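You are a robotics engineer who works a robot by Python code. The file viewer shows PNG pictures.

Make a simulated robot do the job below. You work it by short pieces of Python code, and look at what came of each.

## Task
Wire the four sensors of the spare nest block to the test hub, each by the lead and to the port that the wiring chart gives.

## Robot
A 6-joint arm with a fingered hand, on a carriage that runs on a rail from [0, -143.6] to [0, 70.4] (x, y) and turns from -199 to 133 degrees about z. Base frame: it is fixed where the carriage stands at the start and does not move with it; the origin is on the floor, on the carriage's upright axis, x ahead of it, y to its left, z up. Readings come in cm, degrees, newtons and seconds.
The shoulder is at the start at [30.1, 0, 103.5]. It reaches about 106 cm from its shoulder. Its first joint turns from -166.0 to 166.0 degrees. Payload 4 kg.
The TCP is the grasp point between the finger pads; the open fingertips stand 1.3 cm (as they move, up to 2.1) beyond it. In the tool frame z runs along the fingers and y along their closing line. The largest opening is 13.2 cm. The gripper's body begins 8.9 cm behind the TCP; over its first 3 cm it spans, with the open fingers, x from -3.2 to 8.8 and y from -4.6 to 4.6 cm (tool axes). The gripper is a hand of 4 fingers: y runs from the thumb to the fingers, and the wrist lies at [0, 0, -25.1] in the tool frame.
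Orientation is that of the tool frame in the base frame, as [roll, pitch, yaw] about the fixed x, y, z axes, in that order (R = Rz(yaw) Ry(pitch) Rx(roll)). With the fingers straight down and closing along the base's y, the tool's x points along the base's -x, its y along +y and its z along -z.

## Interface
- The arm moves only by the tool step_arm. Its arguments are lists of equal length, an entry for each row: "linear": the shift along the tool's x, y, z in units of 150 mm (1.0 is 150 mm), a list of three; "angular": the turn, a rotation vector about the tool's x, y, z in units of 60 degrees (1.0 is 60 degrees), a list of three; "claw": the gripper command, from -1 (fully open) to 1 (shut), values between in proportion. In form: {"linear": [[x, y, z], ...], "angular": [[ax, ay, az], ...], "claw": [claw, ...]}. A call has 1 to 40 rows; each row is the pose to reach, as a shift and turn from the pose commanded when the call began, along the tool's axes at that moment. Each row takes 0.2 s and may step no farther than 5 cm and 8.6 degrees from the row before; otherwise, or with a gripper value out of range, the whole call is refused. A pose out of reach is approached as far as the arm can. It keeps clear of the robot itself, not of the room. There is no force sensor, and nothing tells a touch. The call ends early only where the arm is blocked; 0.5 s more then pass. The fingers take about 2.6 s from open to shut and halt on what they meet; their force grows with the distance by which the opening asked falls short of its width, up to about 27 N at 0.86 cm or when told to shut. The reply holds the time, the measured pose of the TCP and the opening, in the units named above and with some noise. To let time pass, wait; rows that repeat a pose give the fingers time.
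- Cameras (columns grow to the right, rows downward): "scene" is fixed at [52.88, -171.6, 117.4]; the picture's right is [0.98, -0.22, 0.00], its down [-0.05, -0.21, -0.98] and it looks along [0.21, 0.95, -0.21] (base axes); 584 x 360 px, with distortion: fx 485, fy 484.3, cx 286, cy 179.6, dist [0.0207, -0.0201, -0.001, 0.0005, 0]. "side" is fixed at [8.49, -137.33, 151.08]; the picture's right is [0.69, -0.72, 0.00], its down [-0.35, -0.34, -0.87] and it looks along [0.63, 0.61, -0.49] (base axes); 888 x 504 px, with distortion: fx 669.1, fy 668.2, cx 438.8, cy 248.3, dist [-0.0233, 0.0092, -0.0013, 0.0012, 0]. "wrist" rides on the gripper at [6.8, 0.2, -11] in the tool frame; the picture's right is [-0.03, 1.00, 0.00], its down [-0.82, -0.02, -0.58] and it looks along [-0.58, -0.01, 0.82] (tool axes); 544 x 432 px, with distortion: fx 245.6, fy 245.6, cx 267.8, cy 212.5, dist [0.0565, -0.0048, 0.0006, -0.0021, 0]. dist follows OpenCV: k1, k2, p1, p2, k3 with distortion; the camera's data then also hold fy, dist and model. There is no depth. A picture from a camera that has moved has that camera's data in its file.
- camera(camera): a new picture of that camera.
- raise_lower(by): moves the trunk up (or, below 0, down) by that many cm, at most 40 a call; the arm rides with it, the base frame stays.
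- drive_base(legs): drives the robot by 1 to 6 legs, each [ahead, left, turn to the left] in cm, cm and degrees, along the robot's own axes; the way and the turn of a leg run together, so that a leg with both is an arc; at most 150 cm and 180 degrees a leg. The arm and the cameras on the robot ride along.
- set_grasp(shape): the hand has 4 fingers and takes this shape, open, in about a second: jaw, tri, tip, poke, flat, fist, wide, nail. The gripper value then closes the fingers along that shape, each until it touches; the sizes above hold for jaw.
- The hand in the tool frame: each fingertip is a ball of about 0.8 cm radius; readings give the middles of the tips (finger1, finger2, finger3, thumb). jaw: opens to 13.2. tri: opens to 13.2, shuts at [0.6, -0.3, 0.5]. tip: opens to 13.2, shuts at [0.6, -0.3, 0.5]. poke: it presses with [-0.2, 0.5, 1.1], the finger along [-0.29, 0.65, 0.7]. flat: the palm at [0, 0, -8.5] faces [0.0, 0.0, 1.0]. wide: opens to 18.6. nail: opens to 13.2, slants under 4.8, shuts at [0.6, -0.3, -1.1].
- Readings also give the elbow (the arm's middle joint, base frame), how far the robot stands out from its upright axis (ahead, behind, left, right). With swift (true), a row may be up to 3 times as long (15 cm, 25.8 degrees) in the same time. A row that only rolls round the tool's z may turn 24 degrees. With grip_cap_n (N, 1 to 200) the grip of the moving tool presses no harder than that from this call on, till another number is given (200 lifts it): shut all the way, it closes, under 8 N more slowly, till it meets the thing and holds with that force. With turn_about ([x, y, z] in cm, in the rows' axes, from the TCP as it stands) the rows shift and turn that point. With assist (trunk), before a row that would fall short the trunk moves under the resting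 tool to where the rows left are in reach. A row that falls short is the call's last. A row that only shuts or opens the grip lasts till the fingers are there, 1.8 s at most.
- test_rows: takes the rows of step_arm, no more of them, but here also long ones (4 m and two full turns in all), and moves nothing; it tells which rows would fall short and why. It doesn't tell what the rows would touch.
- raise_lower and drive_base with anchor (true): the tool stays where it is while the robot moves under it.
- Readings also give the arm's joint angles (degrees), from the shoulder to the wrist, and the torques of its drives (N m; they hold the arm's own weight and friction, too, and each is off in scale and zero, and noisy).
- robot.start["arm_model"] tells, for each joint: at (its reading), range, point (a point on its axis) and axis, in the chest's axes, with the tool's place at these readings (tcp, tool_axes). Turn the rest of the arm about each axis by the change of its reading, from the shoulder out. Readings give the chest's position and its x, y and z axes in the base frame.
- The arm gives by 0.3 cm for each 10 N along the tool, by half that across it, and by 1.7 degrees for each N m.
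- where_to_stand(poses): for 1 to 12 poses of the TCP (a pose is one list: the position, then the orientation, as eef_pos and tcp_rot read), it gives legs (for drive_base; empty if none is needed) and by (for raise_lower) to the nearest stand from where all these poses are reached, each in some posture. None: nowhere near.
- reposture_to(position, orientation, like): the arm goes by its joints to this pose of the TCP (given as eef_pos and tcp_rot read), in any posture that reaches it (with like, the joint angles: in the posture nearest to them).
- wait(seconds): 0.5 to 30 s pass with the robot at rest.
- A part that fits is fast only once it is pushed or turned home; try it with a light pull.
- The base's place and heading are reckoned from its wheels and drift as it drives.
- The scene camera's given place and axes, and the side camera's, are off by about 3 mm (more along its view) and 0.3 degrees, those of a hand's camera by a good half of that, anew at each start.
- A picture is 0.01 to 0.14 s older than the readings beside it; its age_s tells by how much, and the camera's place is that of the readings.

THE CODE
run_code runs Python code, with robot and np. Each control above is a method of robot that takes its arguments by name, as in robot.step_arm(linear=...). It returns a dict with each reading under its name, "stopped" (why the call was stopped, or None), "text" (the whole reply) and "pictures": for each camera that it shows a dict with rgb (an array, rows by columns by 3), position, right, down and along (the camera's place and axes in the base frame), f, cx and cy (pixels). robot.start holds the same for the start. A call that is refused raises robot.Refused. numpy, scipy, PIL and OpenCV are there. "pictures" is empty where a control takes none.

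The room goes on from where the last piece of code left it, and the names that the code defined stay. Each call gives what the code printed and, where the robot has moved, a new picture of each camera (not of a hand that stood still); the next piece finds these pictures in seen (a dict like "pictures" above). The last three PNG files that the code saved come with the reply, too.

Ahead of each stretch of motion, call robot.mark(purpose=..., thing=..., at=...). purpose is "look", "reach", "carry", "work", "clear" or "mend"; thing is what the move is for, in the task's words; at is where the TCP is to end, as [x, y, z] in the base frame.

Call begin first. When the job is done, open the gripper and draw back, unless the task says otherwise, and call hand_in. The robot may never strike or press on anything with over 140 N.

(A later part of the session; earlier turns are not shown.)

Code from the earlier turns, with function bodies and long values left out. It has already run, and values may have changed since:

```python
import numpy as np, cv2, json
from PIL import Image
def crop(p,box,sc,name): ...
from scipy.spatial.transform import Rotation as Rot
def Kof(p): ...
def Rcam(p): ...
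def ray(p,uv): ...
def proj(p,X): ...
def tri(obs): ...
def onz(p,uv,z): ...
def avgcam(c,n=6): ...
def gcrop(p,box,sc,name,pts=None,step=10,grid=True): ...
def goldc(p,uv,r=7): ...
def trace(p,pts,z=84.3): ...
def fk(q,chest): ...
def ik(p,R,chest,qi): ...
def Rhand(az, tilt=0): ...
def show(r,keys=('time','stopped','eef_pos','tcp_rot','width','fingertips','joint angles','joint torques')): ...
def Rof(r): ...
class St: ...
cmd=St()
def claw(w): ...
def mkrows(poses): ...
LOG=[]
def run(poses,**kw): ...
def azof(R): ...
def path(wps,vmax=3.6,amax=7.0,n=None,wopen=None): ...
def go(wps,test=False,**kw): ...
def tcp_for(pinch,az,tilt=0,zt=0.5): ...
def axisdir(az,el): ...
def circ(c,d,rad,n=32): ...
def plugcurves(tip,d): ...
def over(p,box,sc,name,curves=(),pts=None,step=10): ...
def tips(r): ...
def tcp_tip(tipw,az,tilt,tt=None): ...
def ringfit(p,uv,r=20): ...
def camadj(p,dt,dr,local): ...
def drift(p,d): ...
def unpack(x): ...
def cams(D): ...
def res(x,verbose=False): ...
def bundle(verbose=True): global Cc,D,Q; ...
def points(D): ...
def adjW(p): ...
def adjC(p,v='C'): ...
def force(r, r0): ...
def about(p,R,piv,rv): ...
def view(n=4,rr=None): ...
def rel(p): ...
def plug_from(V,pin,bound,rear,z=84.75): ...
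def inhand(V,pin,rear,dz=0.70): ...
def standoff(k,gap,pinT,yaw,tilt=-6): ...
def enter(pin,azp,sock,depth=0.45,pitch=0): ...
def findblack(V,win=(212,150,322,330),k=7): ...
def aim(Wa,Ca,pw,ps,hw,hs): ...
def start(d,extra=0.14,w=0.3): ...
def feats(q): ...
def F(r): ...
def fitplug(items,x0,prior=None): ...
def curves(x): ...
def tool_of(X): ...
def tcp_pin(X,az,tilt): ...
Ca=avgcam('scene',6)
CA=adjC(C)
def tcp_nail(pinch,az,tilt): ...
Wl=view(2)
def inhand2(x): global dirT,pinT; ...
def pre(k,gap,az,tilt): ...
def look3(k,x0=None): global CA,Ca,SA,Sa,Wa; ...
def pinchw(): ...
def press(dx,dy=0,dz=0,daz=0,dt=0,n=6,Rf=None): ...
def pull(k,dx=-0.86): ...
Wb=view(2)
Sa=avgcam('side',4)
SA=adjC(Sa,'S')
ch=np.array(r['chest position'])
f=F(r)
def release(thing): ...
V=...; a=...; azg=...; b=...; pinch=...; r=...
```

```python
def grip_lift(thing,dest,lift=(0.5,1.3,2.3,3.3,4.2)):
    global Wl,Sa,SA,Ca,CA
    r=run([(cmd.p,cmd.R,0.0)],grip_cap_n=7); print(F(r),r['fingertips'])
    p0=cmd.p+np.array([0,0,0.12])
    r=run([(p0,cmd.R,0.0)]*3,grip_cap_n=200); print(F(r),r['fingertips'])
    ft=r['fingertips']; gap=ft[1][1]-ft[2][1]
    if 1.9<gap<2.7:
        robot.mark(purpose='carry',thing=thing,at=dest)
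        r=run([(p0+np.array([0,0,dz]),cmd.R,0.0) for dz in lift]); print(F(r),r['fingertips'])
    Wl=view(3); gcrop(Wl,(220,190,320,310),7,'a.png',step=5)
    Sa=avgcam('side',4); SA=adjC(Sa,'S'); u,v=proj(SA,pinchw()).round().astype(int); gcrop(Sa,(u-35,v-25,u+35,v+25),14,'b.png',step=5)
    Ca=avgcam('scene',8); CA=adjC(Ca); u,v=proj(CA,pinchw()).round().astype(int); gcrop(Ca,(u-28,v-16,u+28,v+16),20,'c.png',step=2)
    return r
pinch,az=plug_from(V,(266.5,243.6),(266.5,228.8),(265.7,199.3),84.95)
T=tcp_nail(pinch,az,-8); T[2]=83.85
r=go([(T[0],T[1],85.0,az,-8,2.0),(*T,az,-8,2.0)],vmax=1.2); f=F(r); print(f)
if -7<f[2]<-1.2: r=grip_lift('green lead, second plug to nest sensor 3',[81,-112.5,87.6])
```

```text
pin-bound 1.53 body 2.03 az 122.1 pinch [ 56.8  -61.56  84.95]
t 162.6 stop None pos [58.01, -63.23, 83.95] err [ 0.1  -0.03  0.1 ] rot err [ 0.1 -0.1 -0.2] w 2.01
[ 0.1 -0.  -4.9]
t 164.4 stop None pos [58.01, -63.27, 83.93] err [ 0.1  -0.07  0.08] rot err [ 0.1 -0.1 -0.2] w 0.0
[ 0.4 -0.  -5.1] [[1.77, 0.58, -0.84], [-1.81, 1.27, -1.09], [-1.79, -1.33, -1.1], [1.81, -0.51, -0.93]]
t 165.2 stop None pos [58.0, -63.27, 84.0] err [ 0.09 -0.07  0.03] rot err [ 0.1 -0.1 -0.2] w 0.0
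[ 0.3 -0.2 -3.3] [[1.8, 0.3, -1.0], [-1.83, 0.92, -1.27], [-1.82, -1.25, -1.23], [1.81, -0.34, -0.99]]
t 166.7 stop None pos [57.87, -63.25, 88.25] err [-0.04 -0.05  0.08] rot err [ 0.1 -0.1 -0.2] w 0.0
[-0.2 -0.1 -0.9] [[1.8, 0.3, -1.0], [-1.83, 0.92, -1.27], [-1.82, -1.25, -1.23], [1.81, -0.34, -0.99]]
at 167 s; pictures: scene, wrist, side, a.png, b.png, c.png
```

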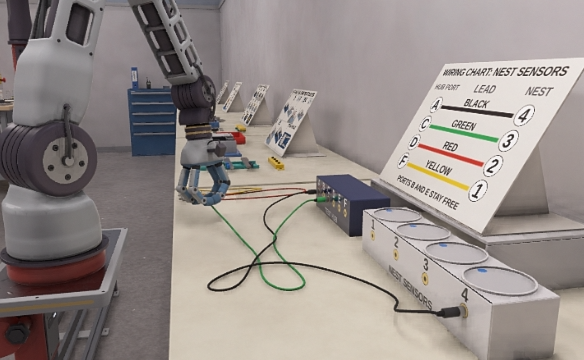

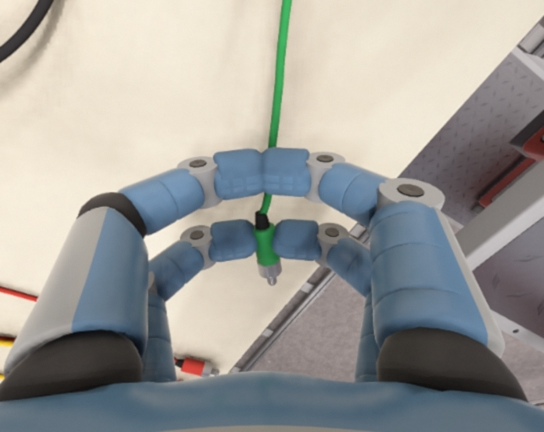

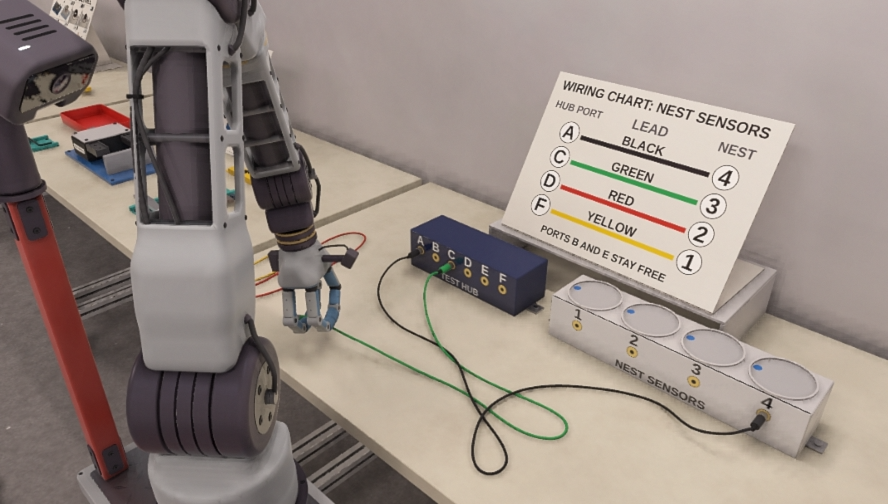

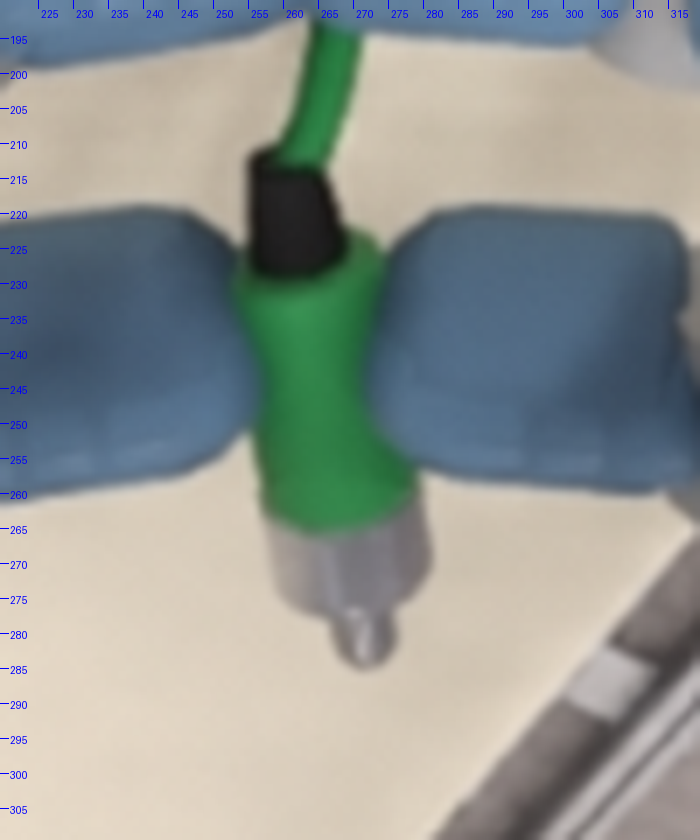

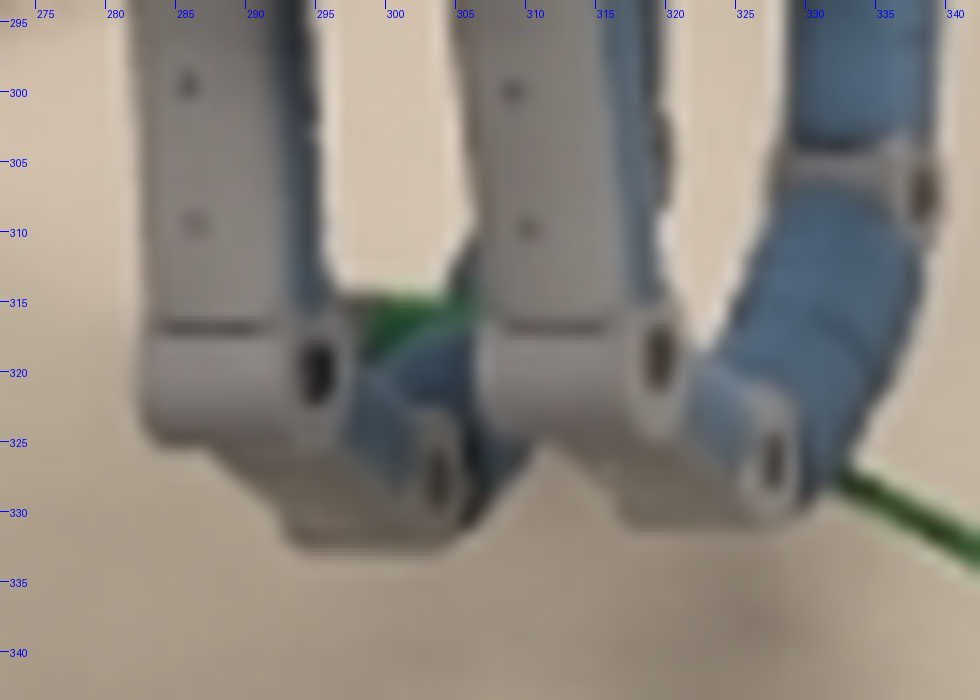

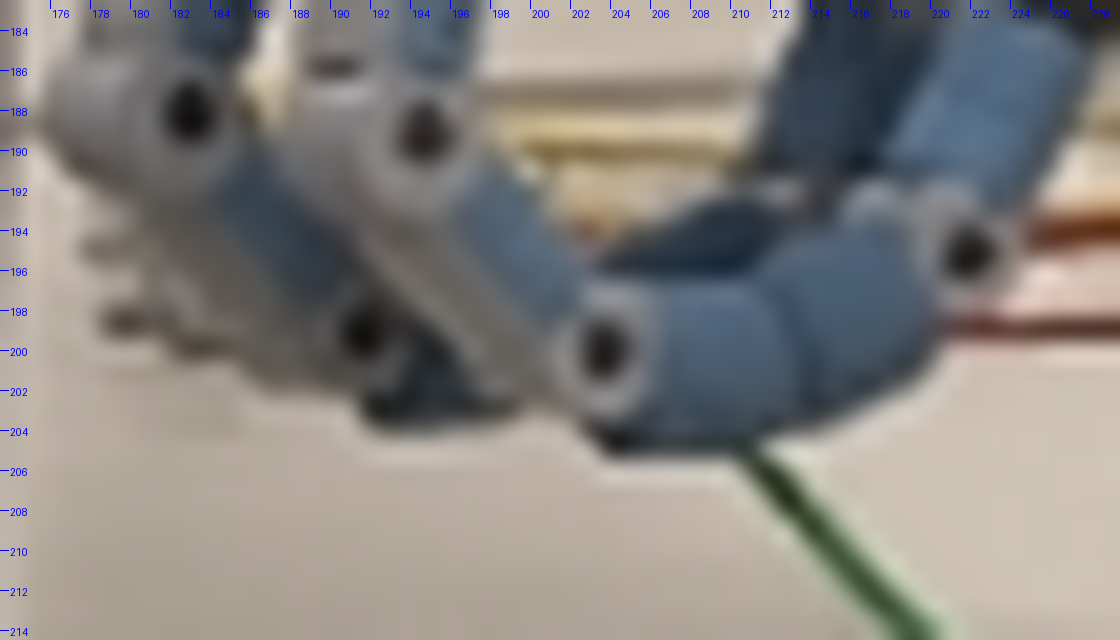

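```python
Sa=avgcam('side',4); Image.fromarray(Sa['rgb']).resize((1776,1008),Image.LANCZOS).save('a.png')
Ca=avgcam('scene',4); Image.fromarray(Ca['rgb']).resize((1752,1080),Image.LANCZOS).save('b.png')
Wa=view(2); Image.fromarray(Wa['rgb']).resize((1088,864),Image.LANCZOS).save('c.png')
print(LOG[-1][2]['joint angles'])
```

```text
[-40.9, 11.8, 0.0, 139.4, -15.6, 31.0, -157.5]
at 167 s; pictures: a.png, b.png, c.png
```

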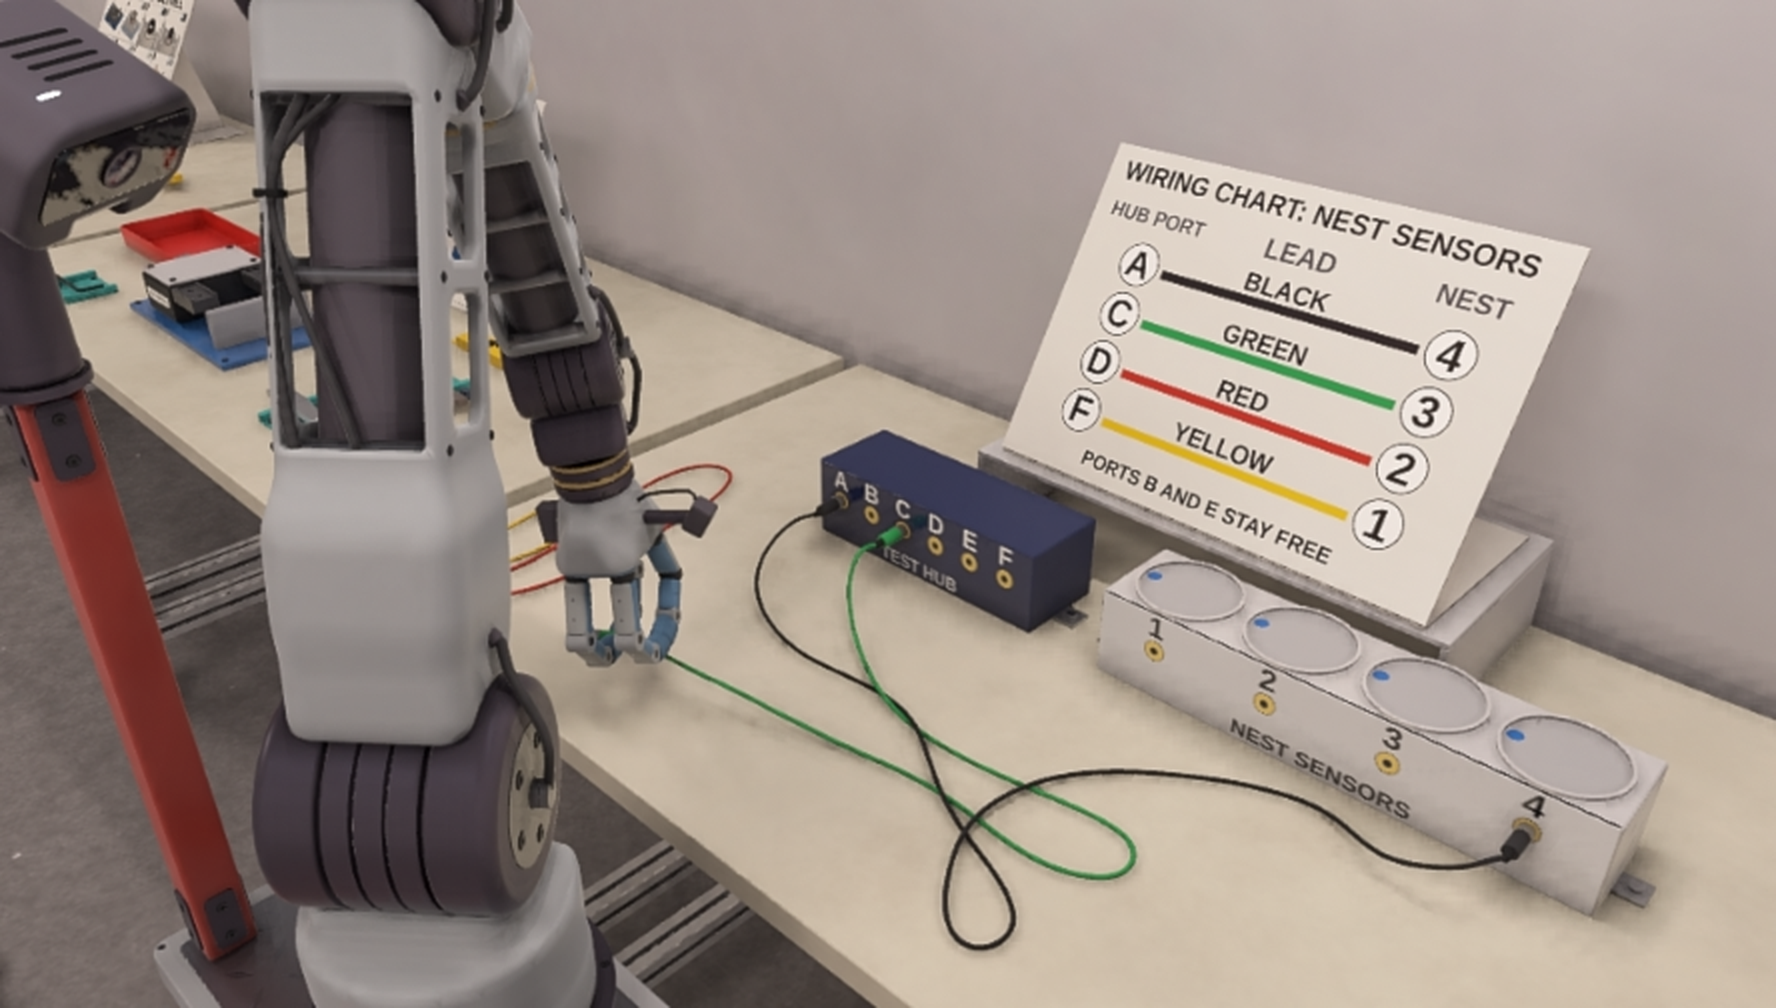

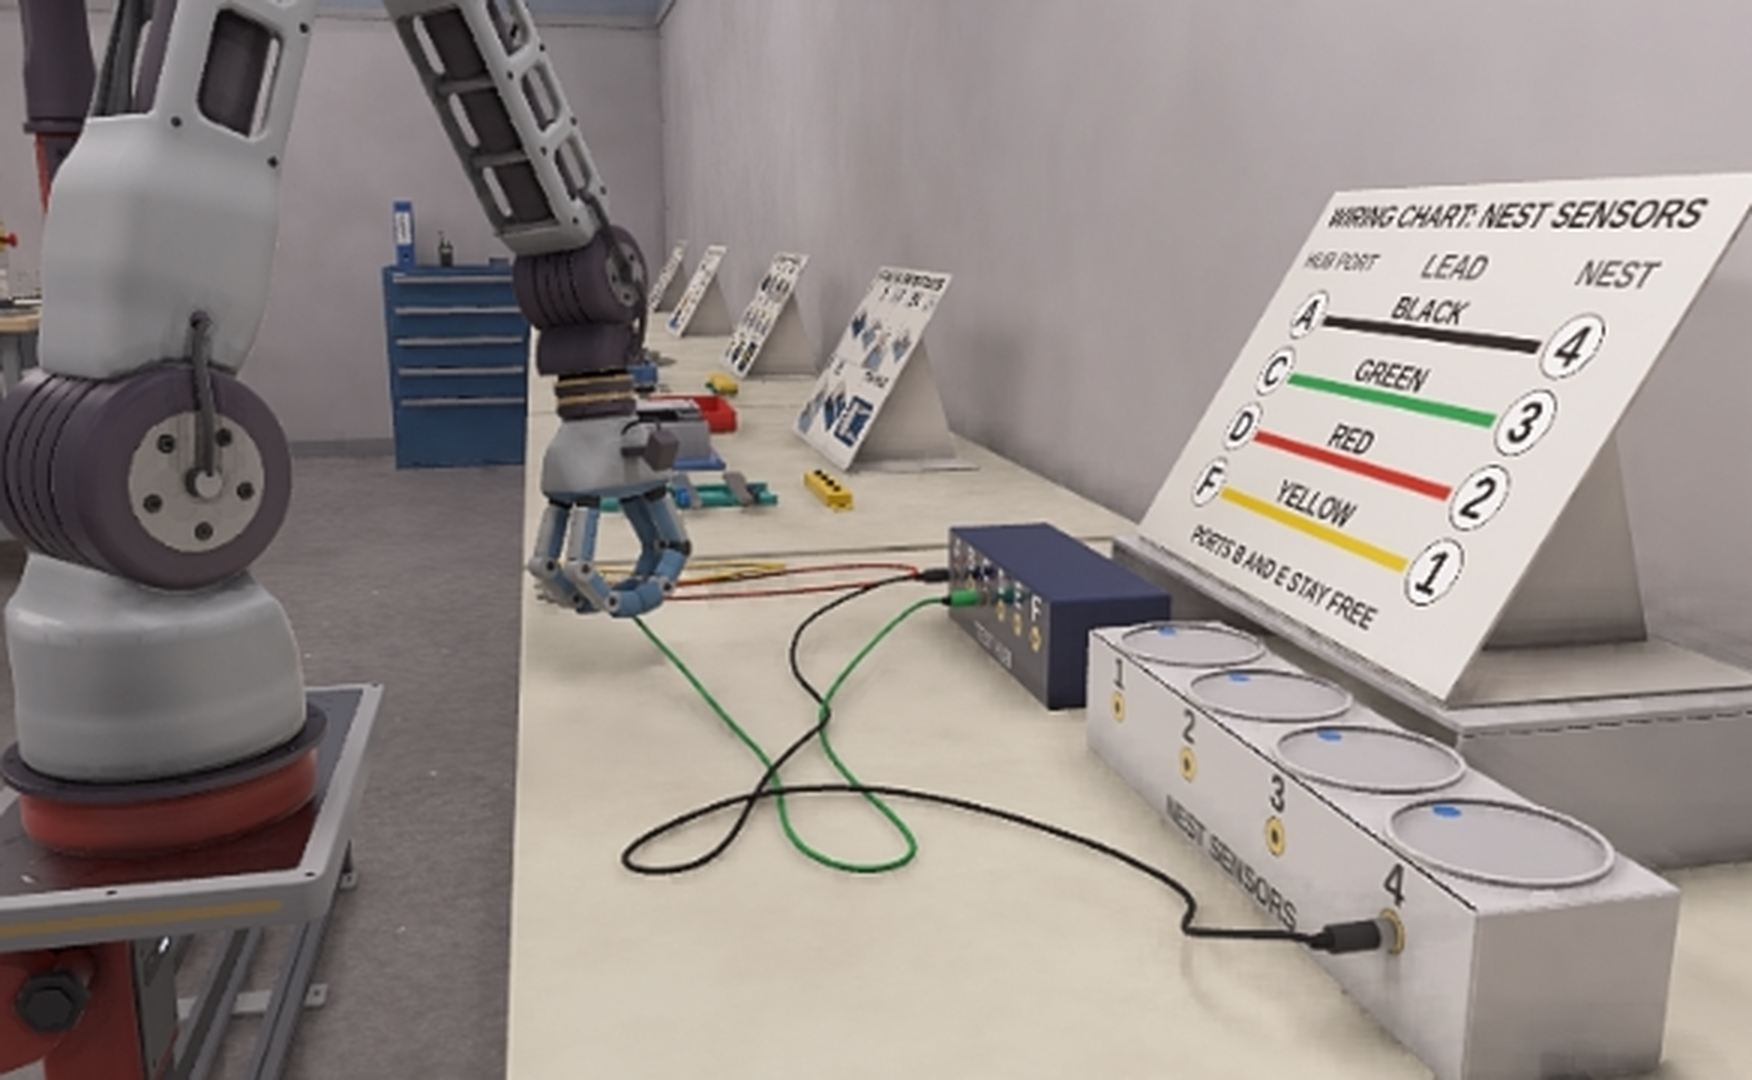

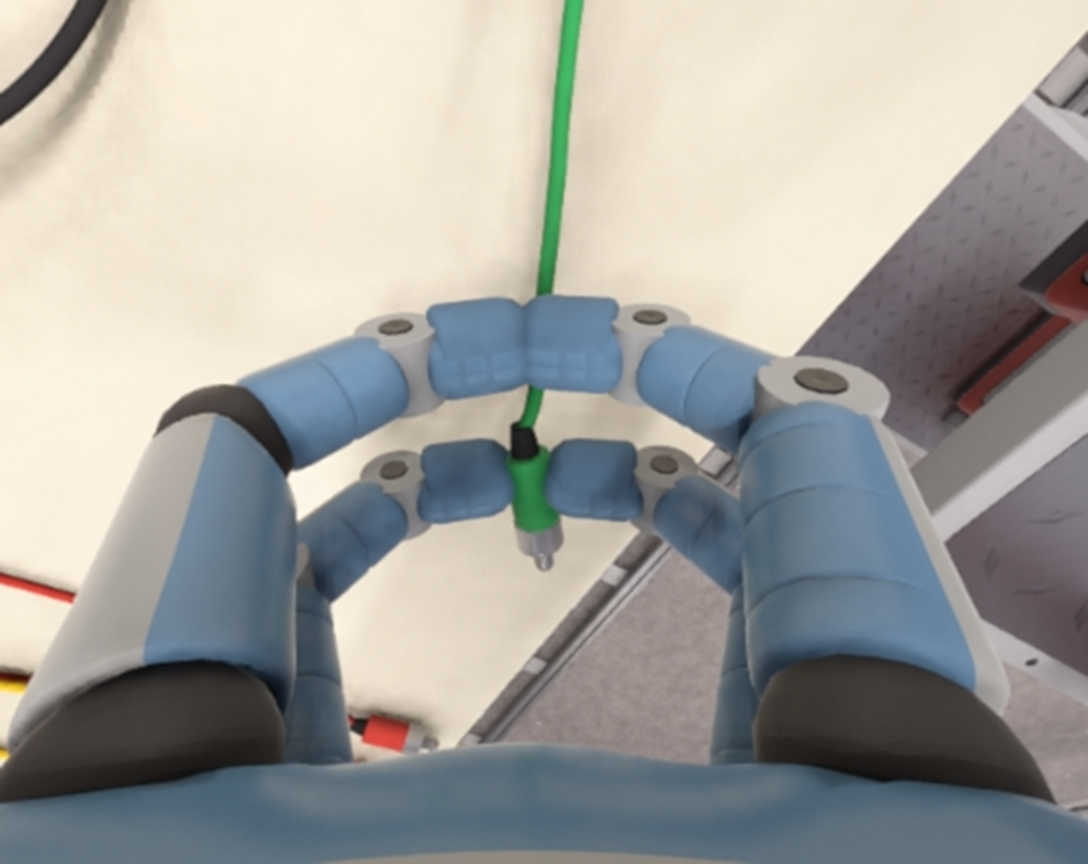

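```python
G,x0=pre('3',0.7,-5,-8); print(G,x0)
wp=[(60.5,-69,94.0,105,-8,0),(68,-93,96,45,-8,0),(75,-110.0,93.2,0,-8,0),(G[0]-1.5,G[1],G[2]+0.1,-5,-8,0),(*G,-5,-8,0)]
go(wp,test=True,vmax=2.8)
robot.mark(purpose='carry',thing='green lead plug to nest socket 3',at=[float(v) for v in G.round(1)])
r=go(wp,vmax=2.8); r0=r; print(F(r),r['fingertips'],r['joint angles'])
look3('3',x0)
```

```text
[  80.32226694 -112.32831642   87.54296163] [  84.9682027  -112.54903116   88.80072888    1.23506584    0.49526252]
24 every row is in reach
fingertips at the last pose, as now bent (base frame): [[78.7, -111.9, 88.9], [82.4, -111.6, 88.6], [82.2, -113.7, 88.5], [78.7, -112.6, 88.8]]
t 171.8 stop None pos [80.47, -112.41, 87.62] err [ 0.15 -0.08  0.08] rot err [0.1 0.3 0.1] w 0.0
[ 0.3 -0.2 -0.2] [[1.8, 0.3, -1.0], [-1.83, 0.92, -1.27], [-1.82, -1.25, -1.23], [1.81, -0.34, -0.99]] [29.1, 39.8, 0.0, 90.0, -3.8, 57.9, -112.0]
predicted in wrist: pin [270.1 280.9] socket [271.8 293.4]
at 172 s; pictures: scene, wrist, side, a.png, b.png, c.png
```

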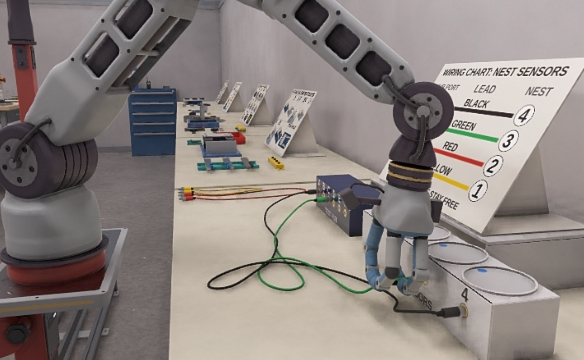

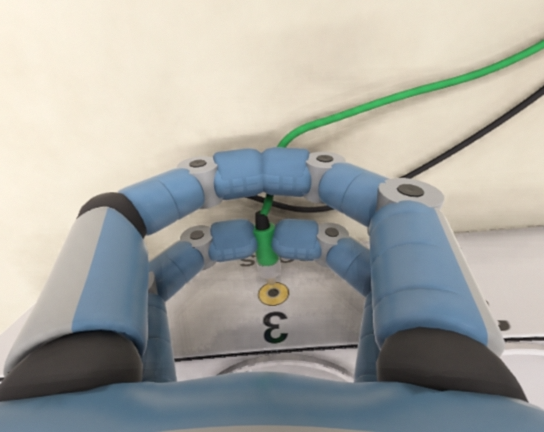

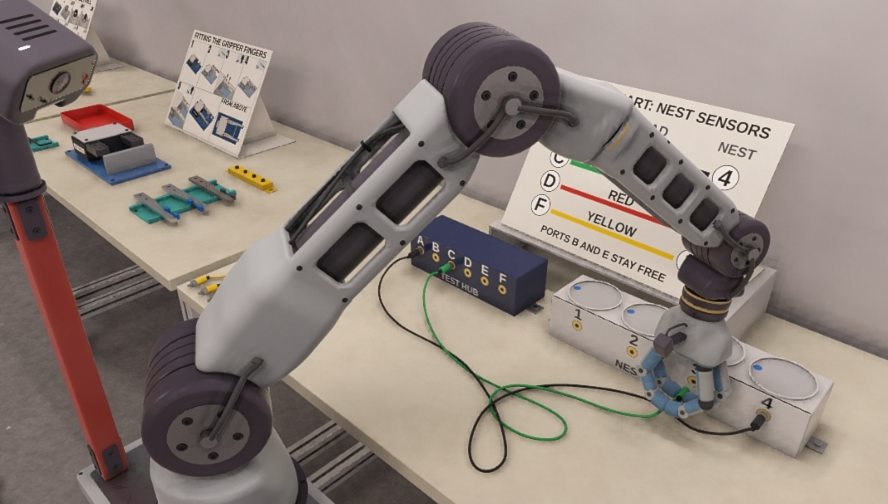

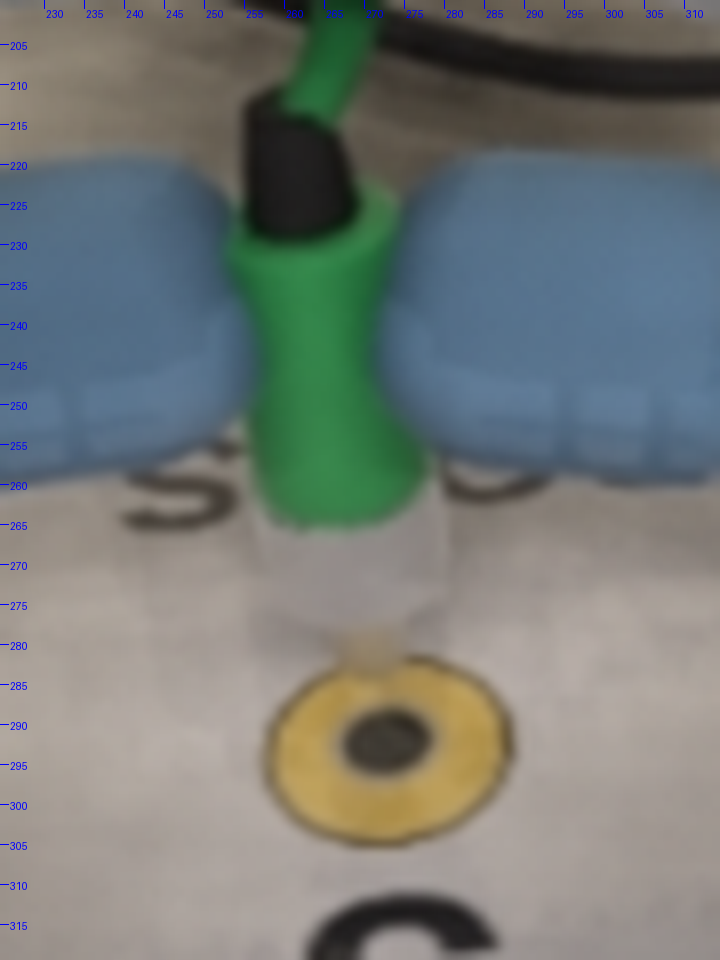

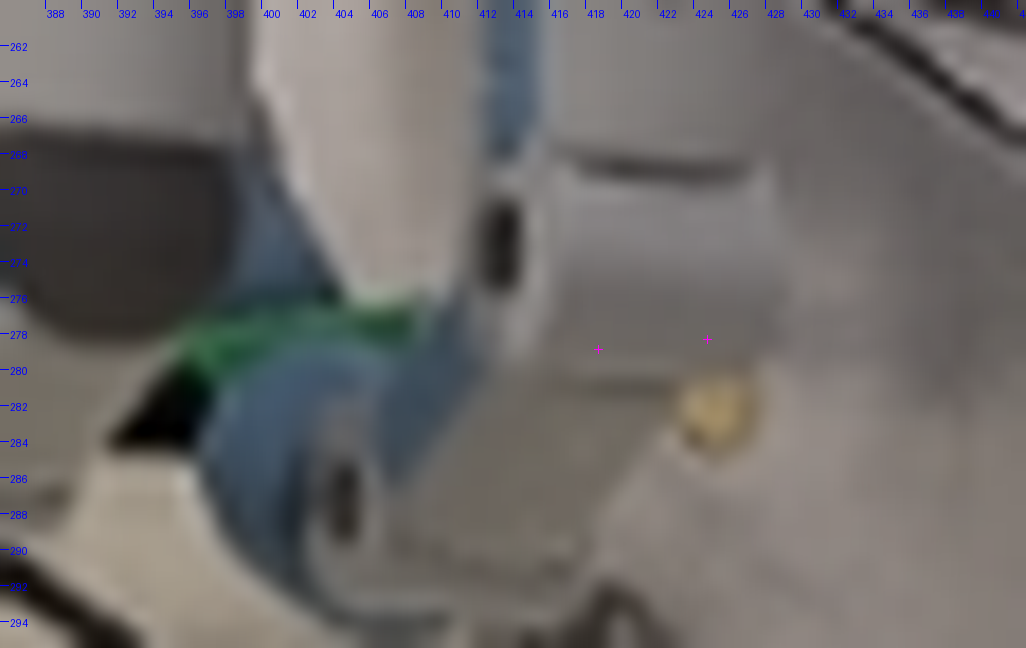

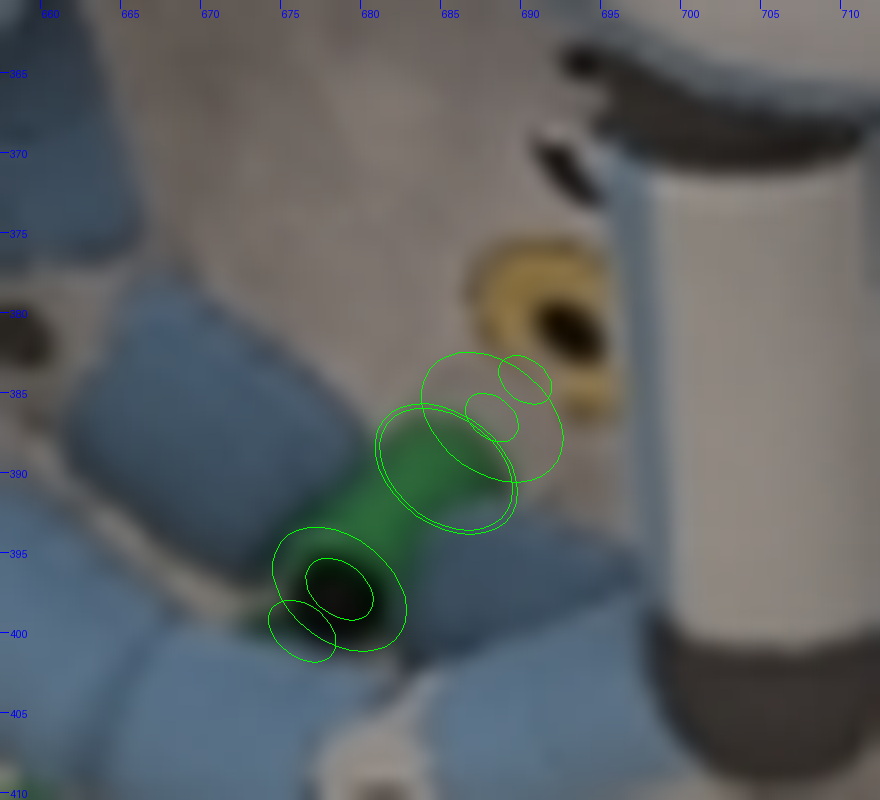

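```python
print(proj(SA,Q['3']), proj(CA,Q['3']))
a=onz(Wa,(270.8,280.3),88.8); b=onz(Wa,(272.8,292.2),88.8); print(a,b,b-a)
Xs,e=tri([(Wa,(272.8,292.2)),(SA,(693.1,381.2))]); print(Xs,e)
Wb=view(10)
im=Wb['rgb'].astype(float); c=im[255:310,245:300]; c=np.clip((c-c.mean())*3+128,0,255).astype(np.uint8)
p=dict(Wb); p['rgb']=Wb['rgb'].copy(); p['rgb'][255:310,245:300]=c; gcrop(p,(245,255,300,310),16,'a.png',step=5)
Sb=avgcam('side',14); p=dict(Sb); p['rgb']=np.clip((Sb['rgb'].astype(float)-60)*3,0,255).astype(np.uint8); gcrop(p,(668,370,702,406),24,'b.png',step=2)
over(adjC(p,'S'),(668,370,702,406),24,'c.png',curves(x0),pts=Q['3'][None],step=2)
```

```text
[693.37798162 381.05420649] [424.80434469 278.3448212 ]
[  84.93257292 -112.50510848   88.8       ] [  85.82617815 -112.48341126   88.8       ] [0.89360523 0.02169722 0.        ]
[  85.93858739 -112.49730788   88.70972947] [array([-0.1,  0.3]), array([-0.1,  0.1])]
at 172 s; pictures: a.png, b.png, c.png
```

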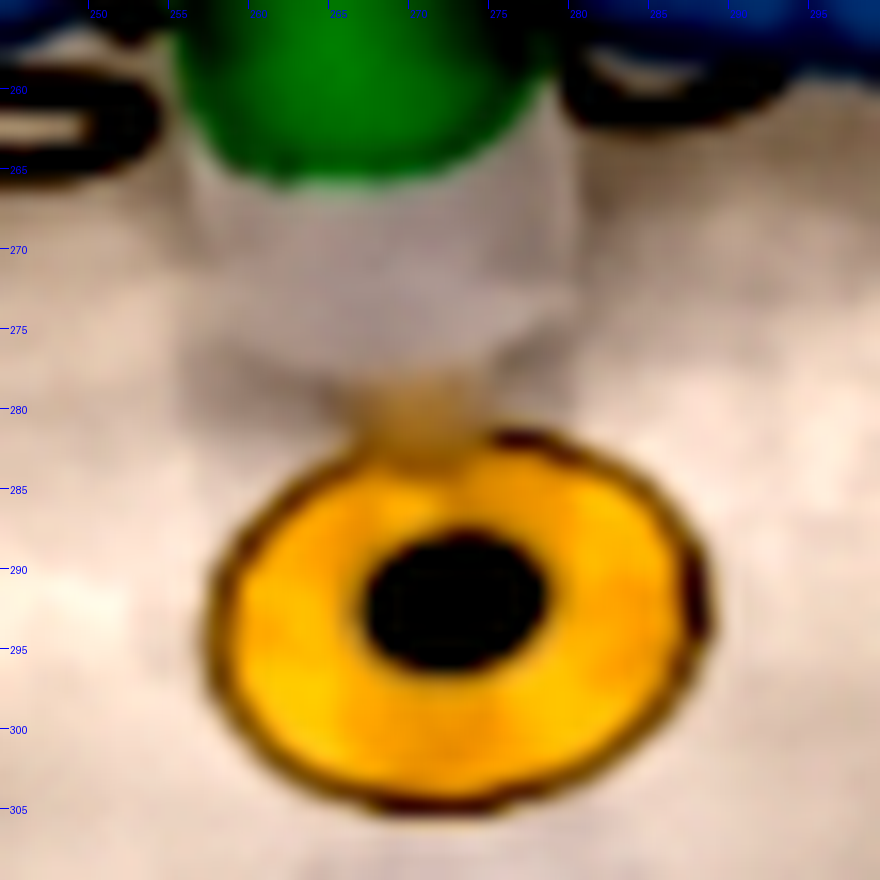

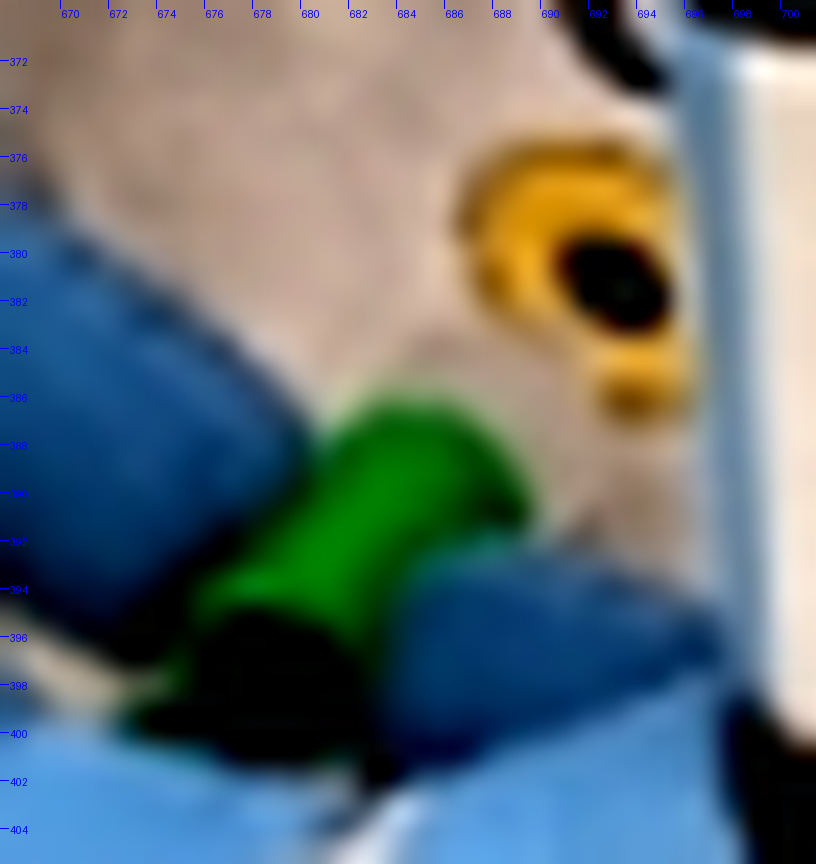

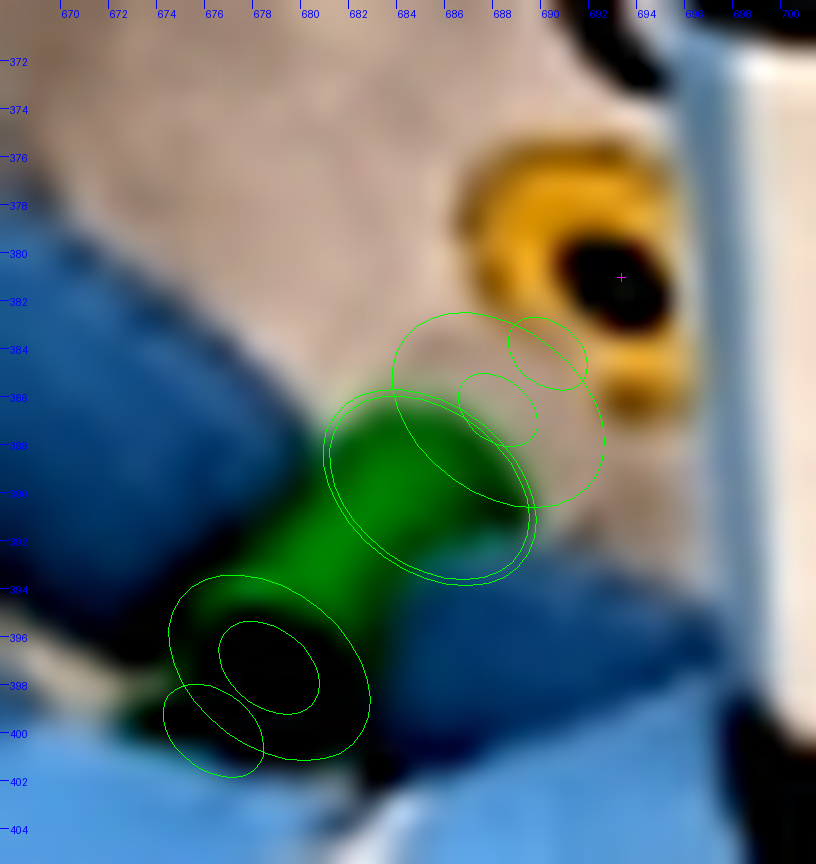

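```python
d=np.array([0.91,0.02,0.0])
robot.mark(purpose='work',thing='green lead plug into nest socket 3',at=[float(v) for v in (cmd.p+[2.3,0,0]).round(1)])
r=start(d,extra=0.32,w=0.0); print(F(r))
look3('3')
```

```text
t 173.1 stop None pos [81.41, -112.29, 87.55] err [-0.14  0.02  0.01] rot err [0.2 0.2 0.2] w 0.0
F [ 3.7  0.3 -0. ] [[1.8, 0.3, -1.0], [-1.83, 0.92, -1.27], [-1.82, -1.25, -1.23], [1.81, -0.34, -0.99]]
[ 4.   0.1 -0.7]
at 173 s; pictures: scene, wrist, side, a.png, b.png, c.png
```

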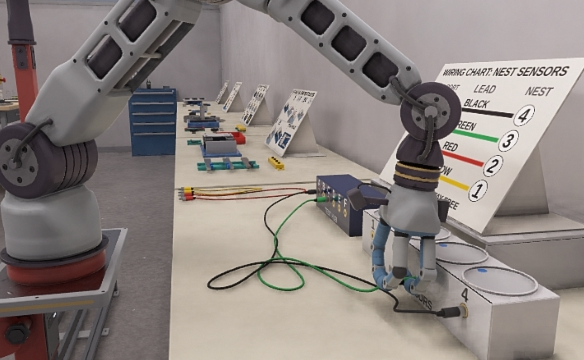

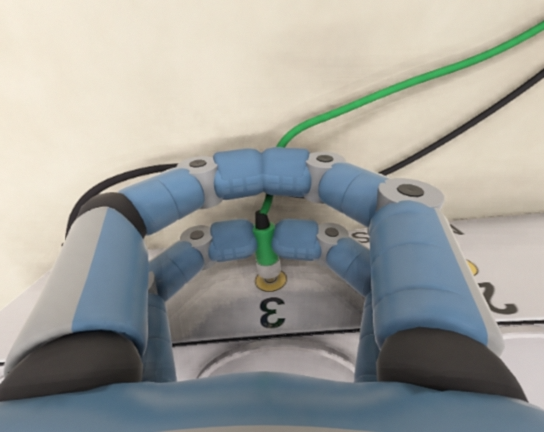

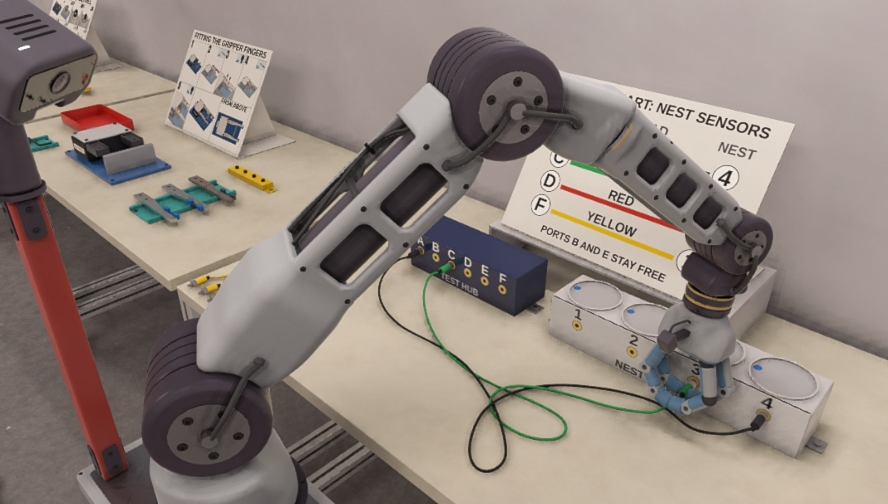

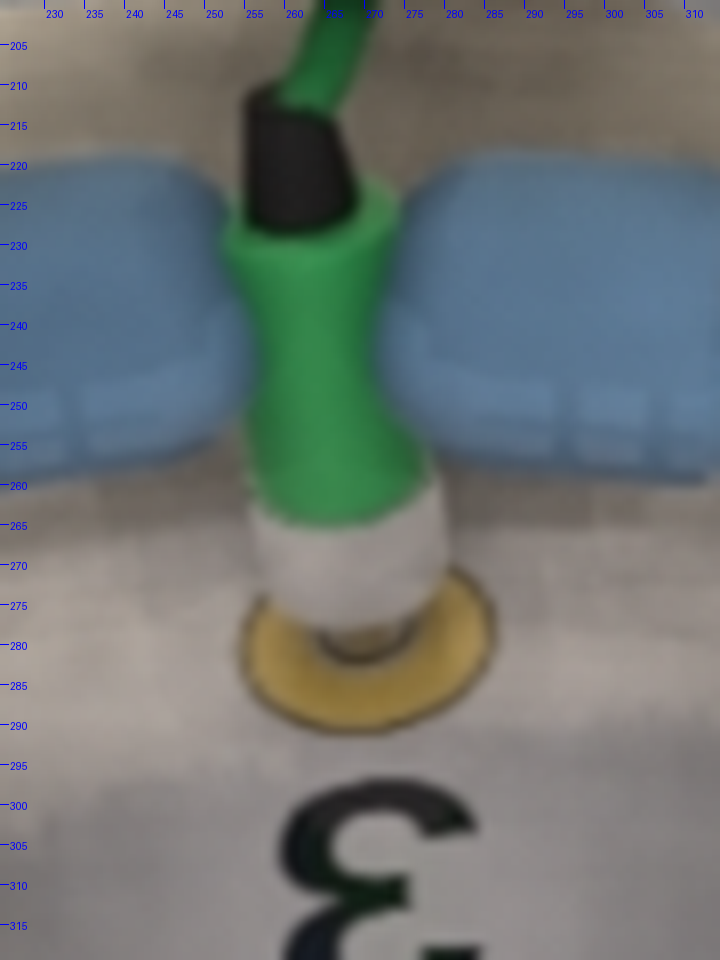

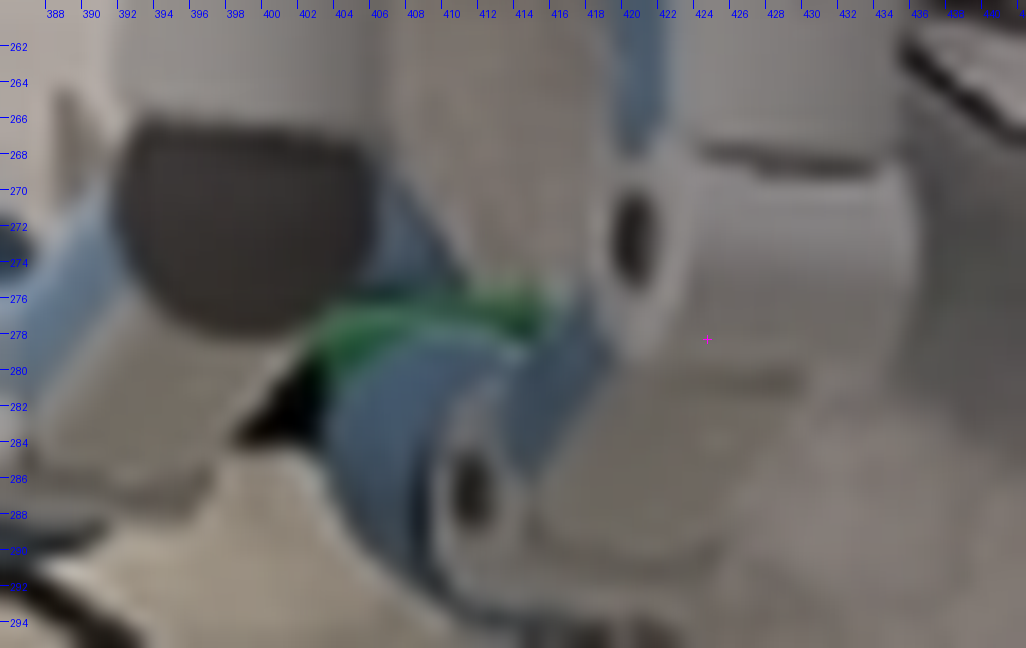

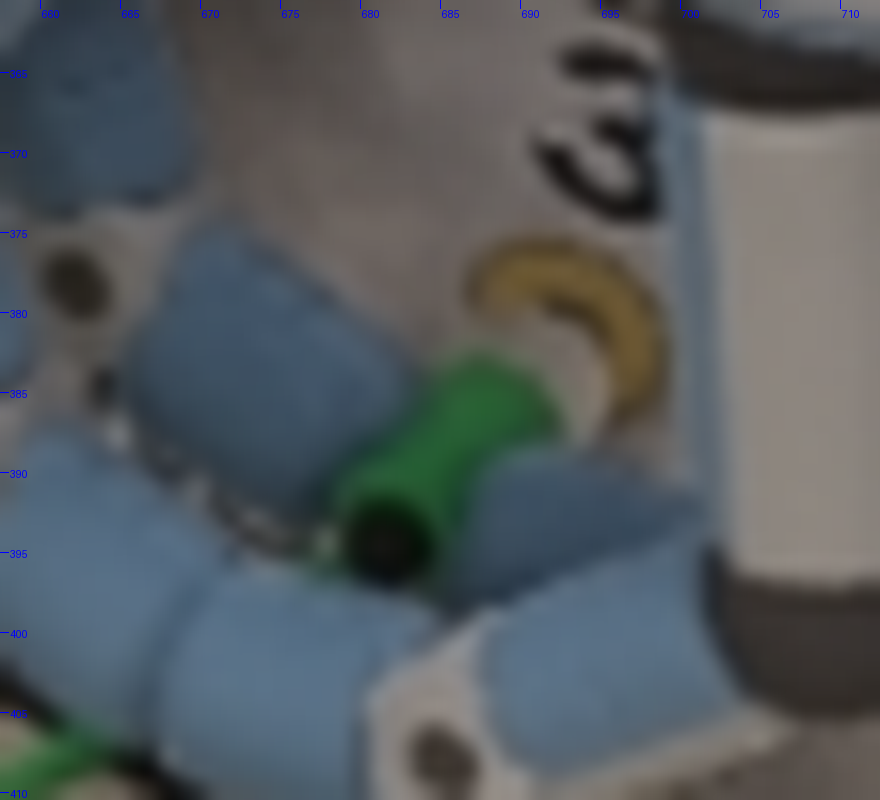

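```python
r=press(1.15,0.04,0.12,2.5,1)
look3('3')
```

```text
t 174.6 stop None pos [82.11, -112.42, 87.62] err [-0.61 -0.07 -0.01] rot err [ 0.2  0.1 -0. ] w 0.0
F [15.5  1.8 -2.7] [[1.8, 0.3, -1.0], [-1.83, 0.92, -1.27], [-1.82, -1.25, -1.23], [1.81, -0.34, -0.99]]
at 175 s; pictures: scene, wrist, side, a.png, b.png, c.png
```

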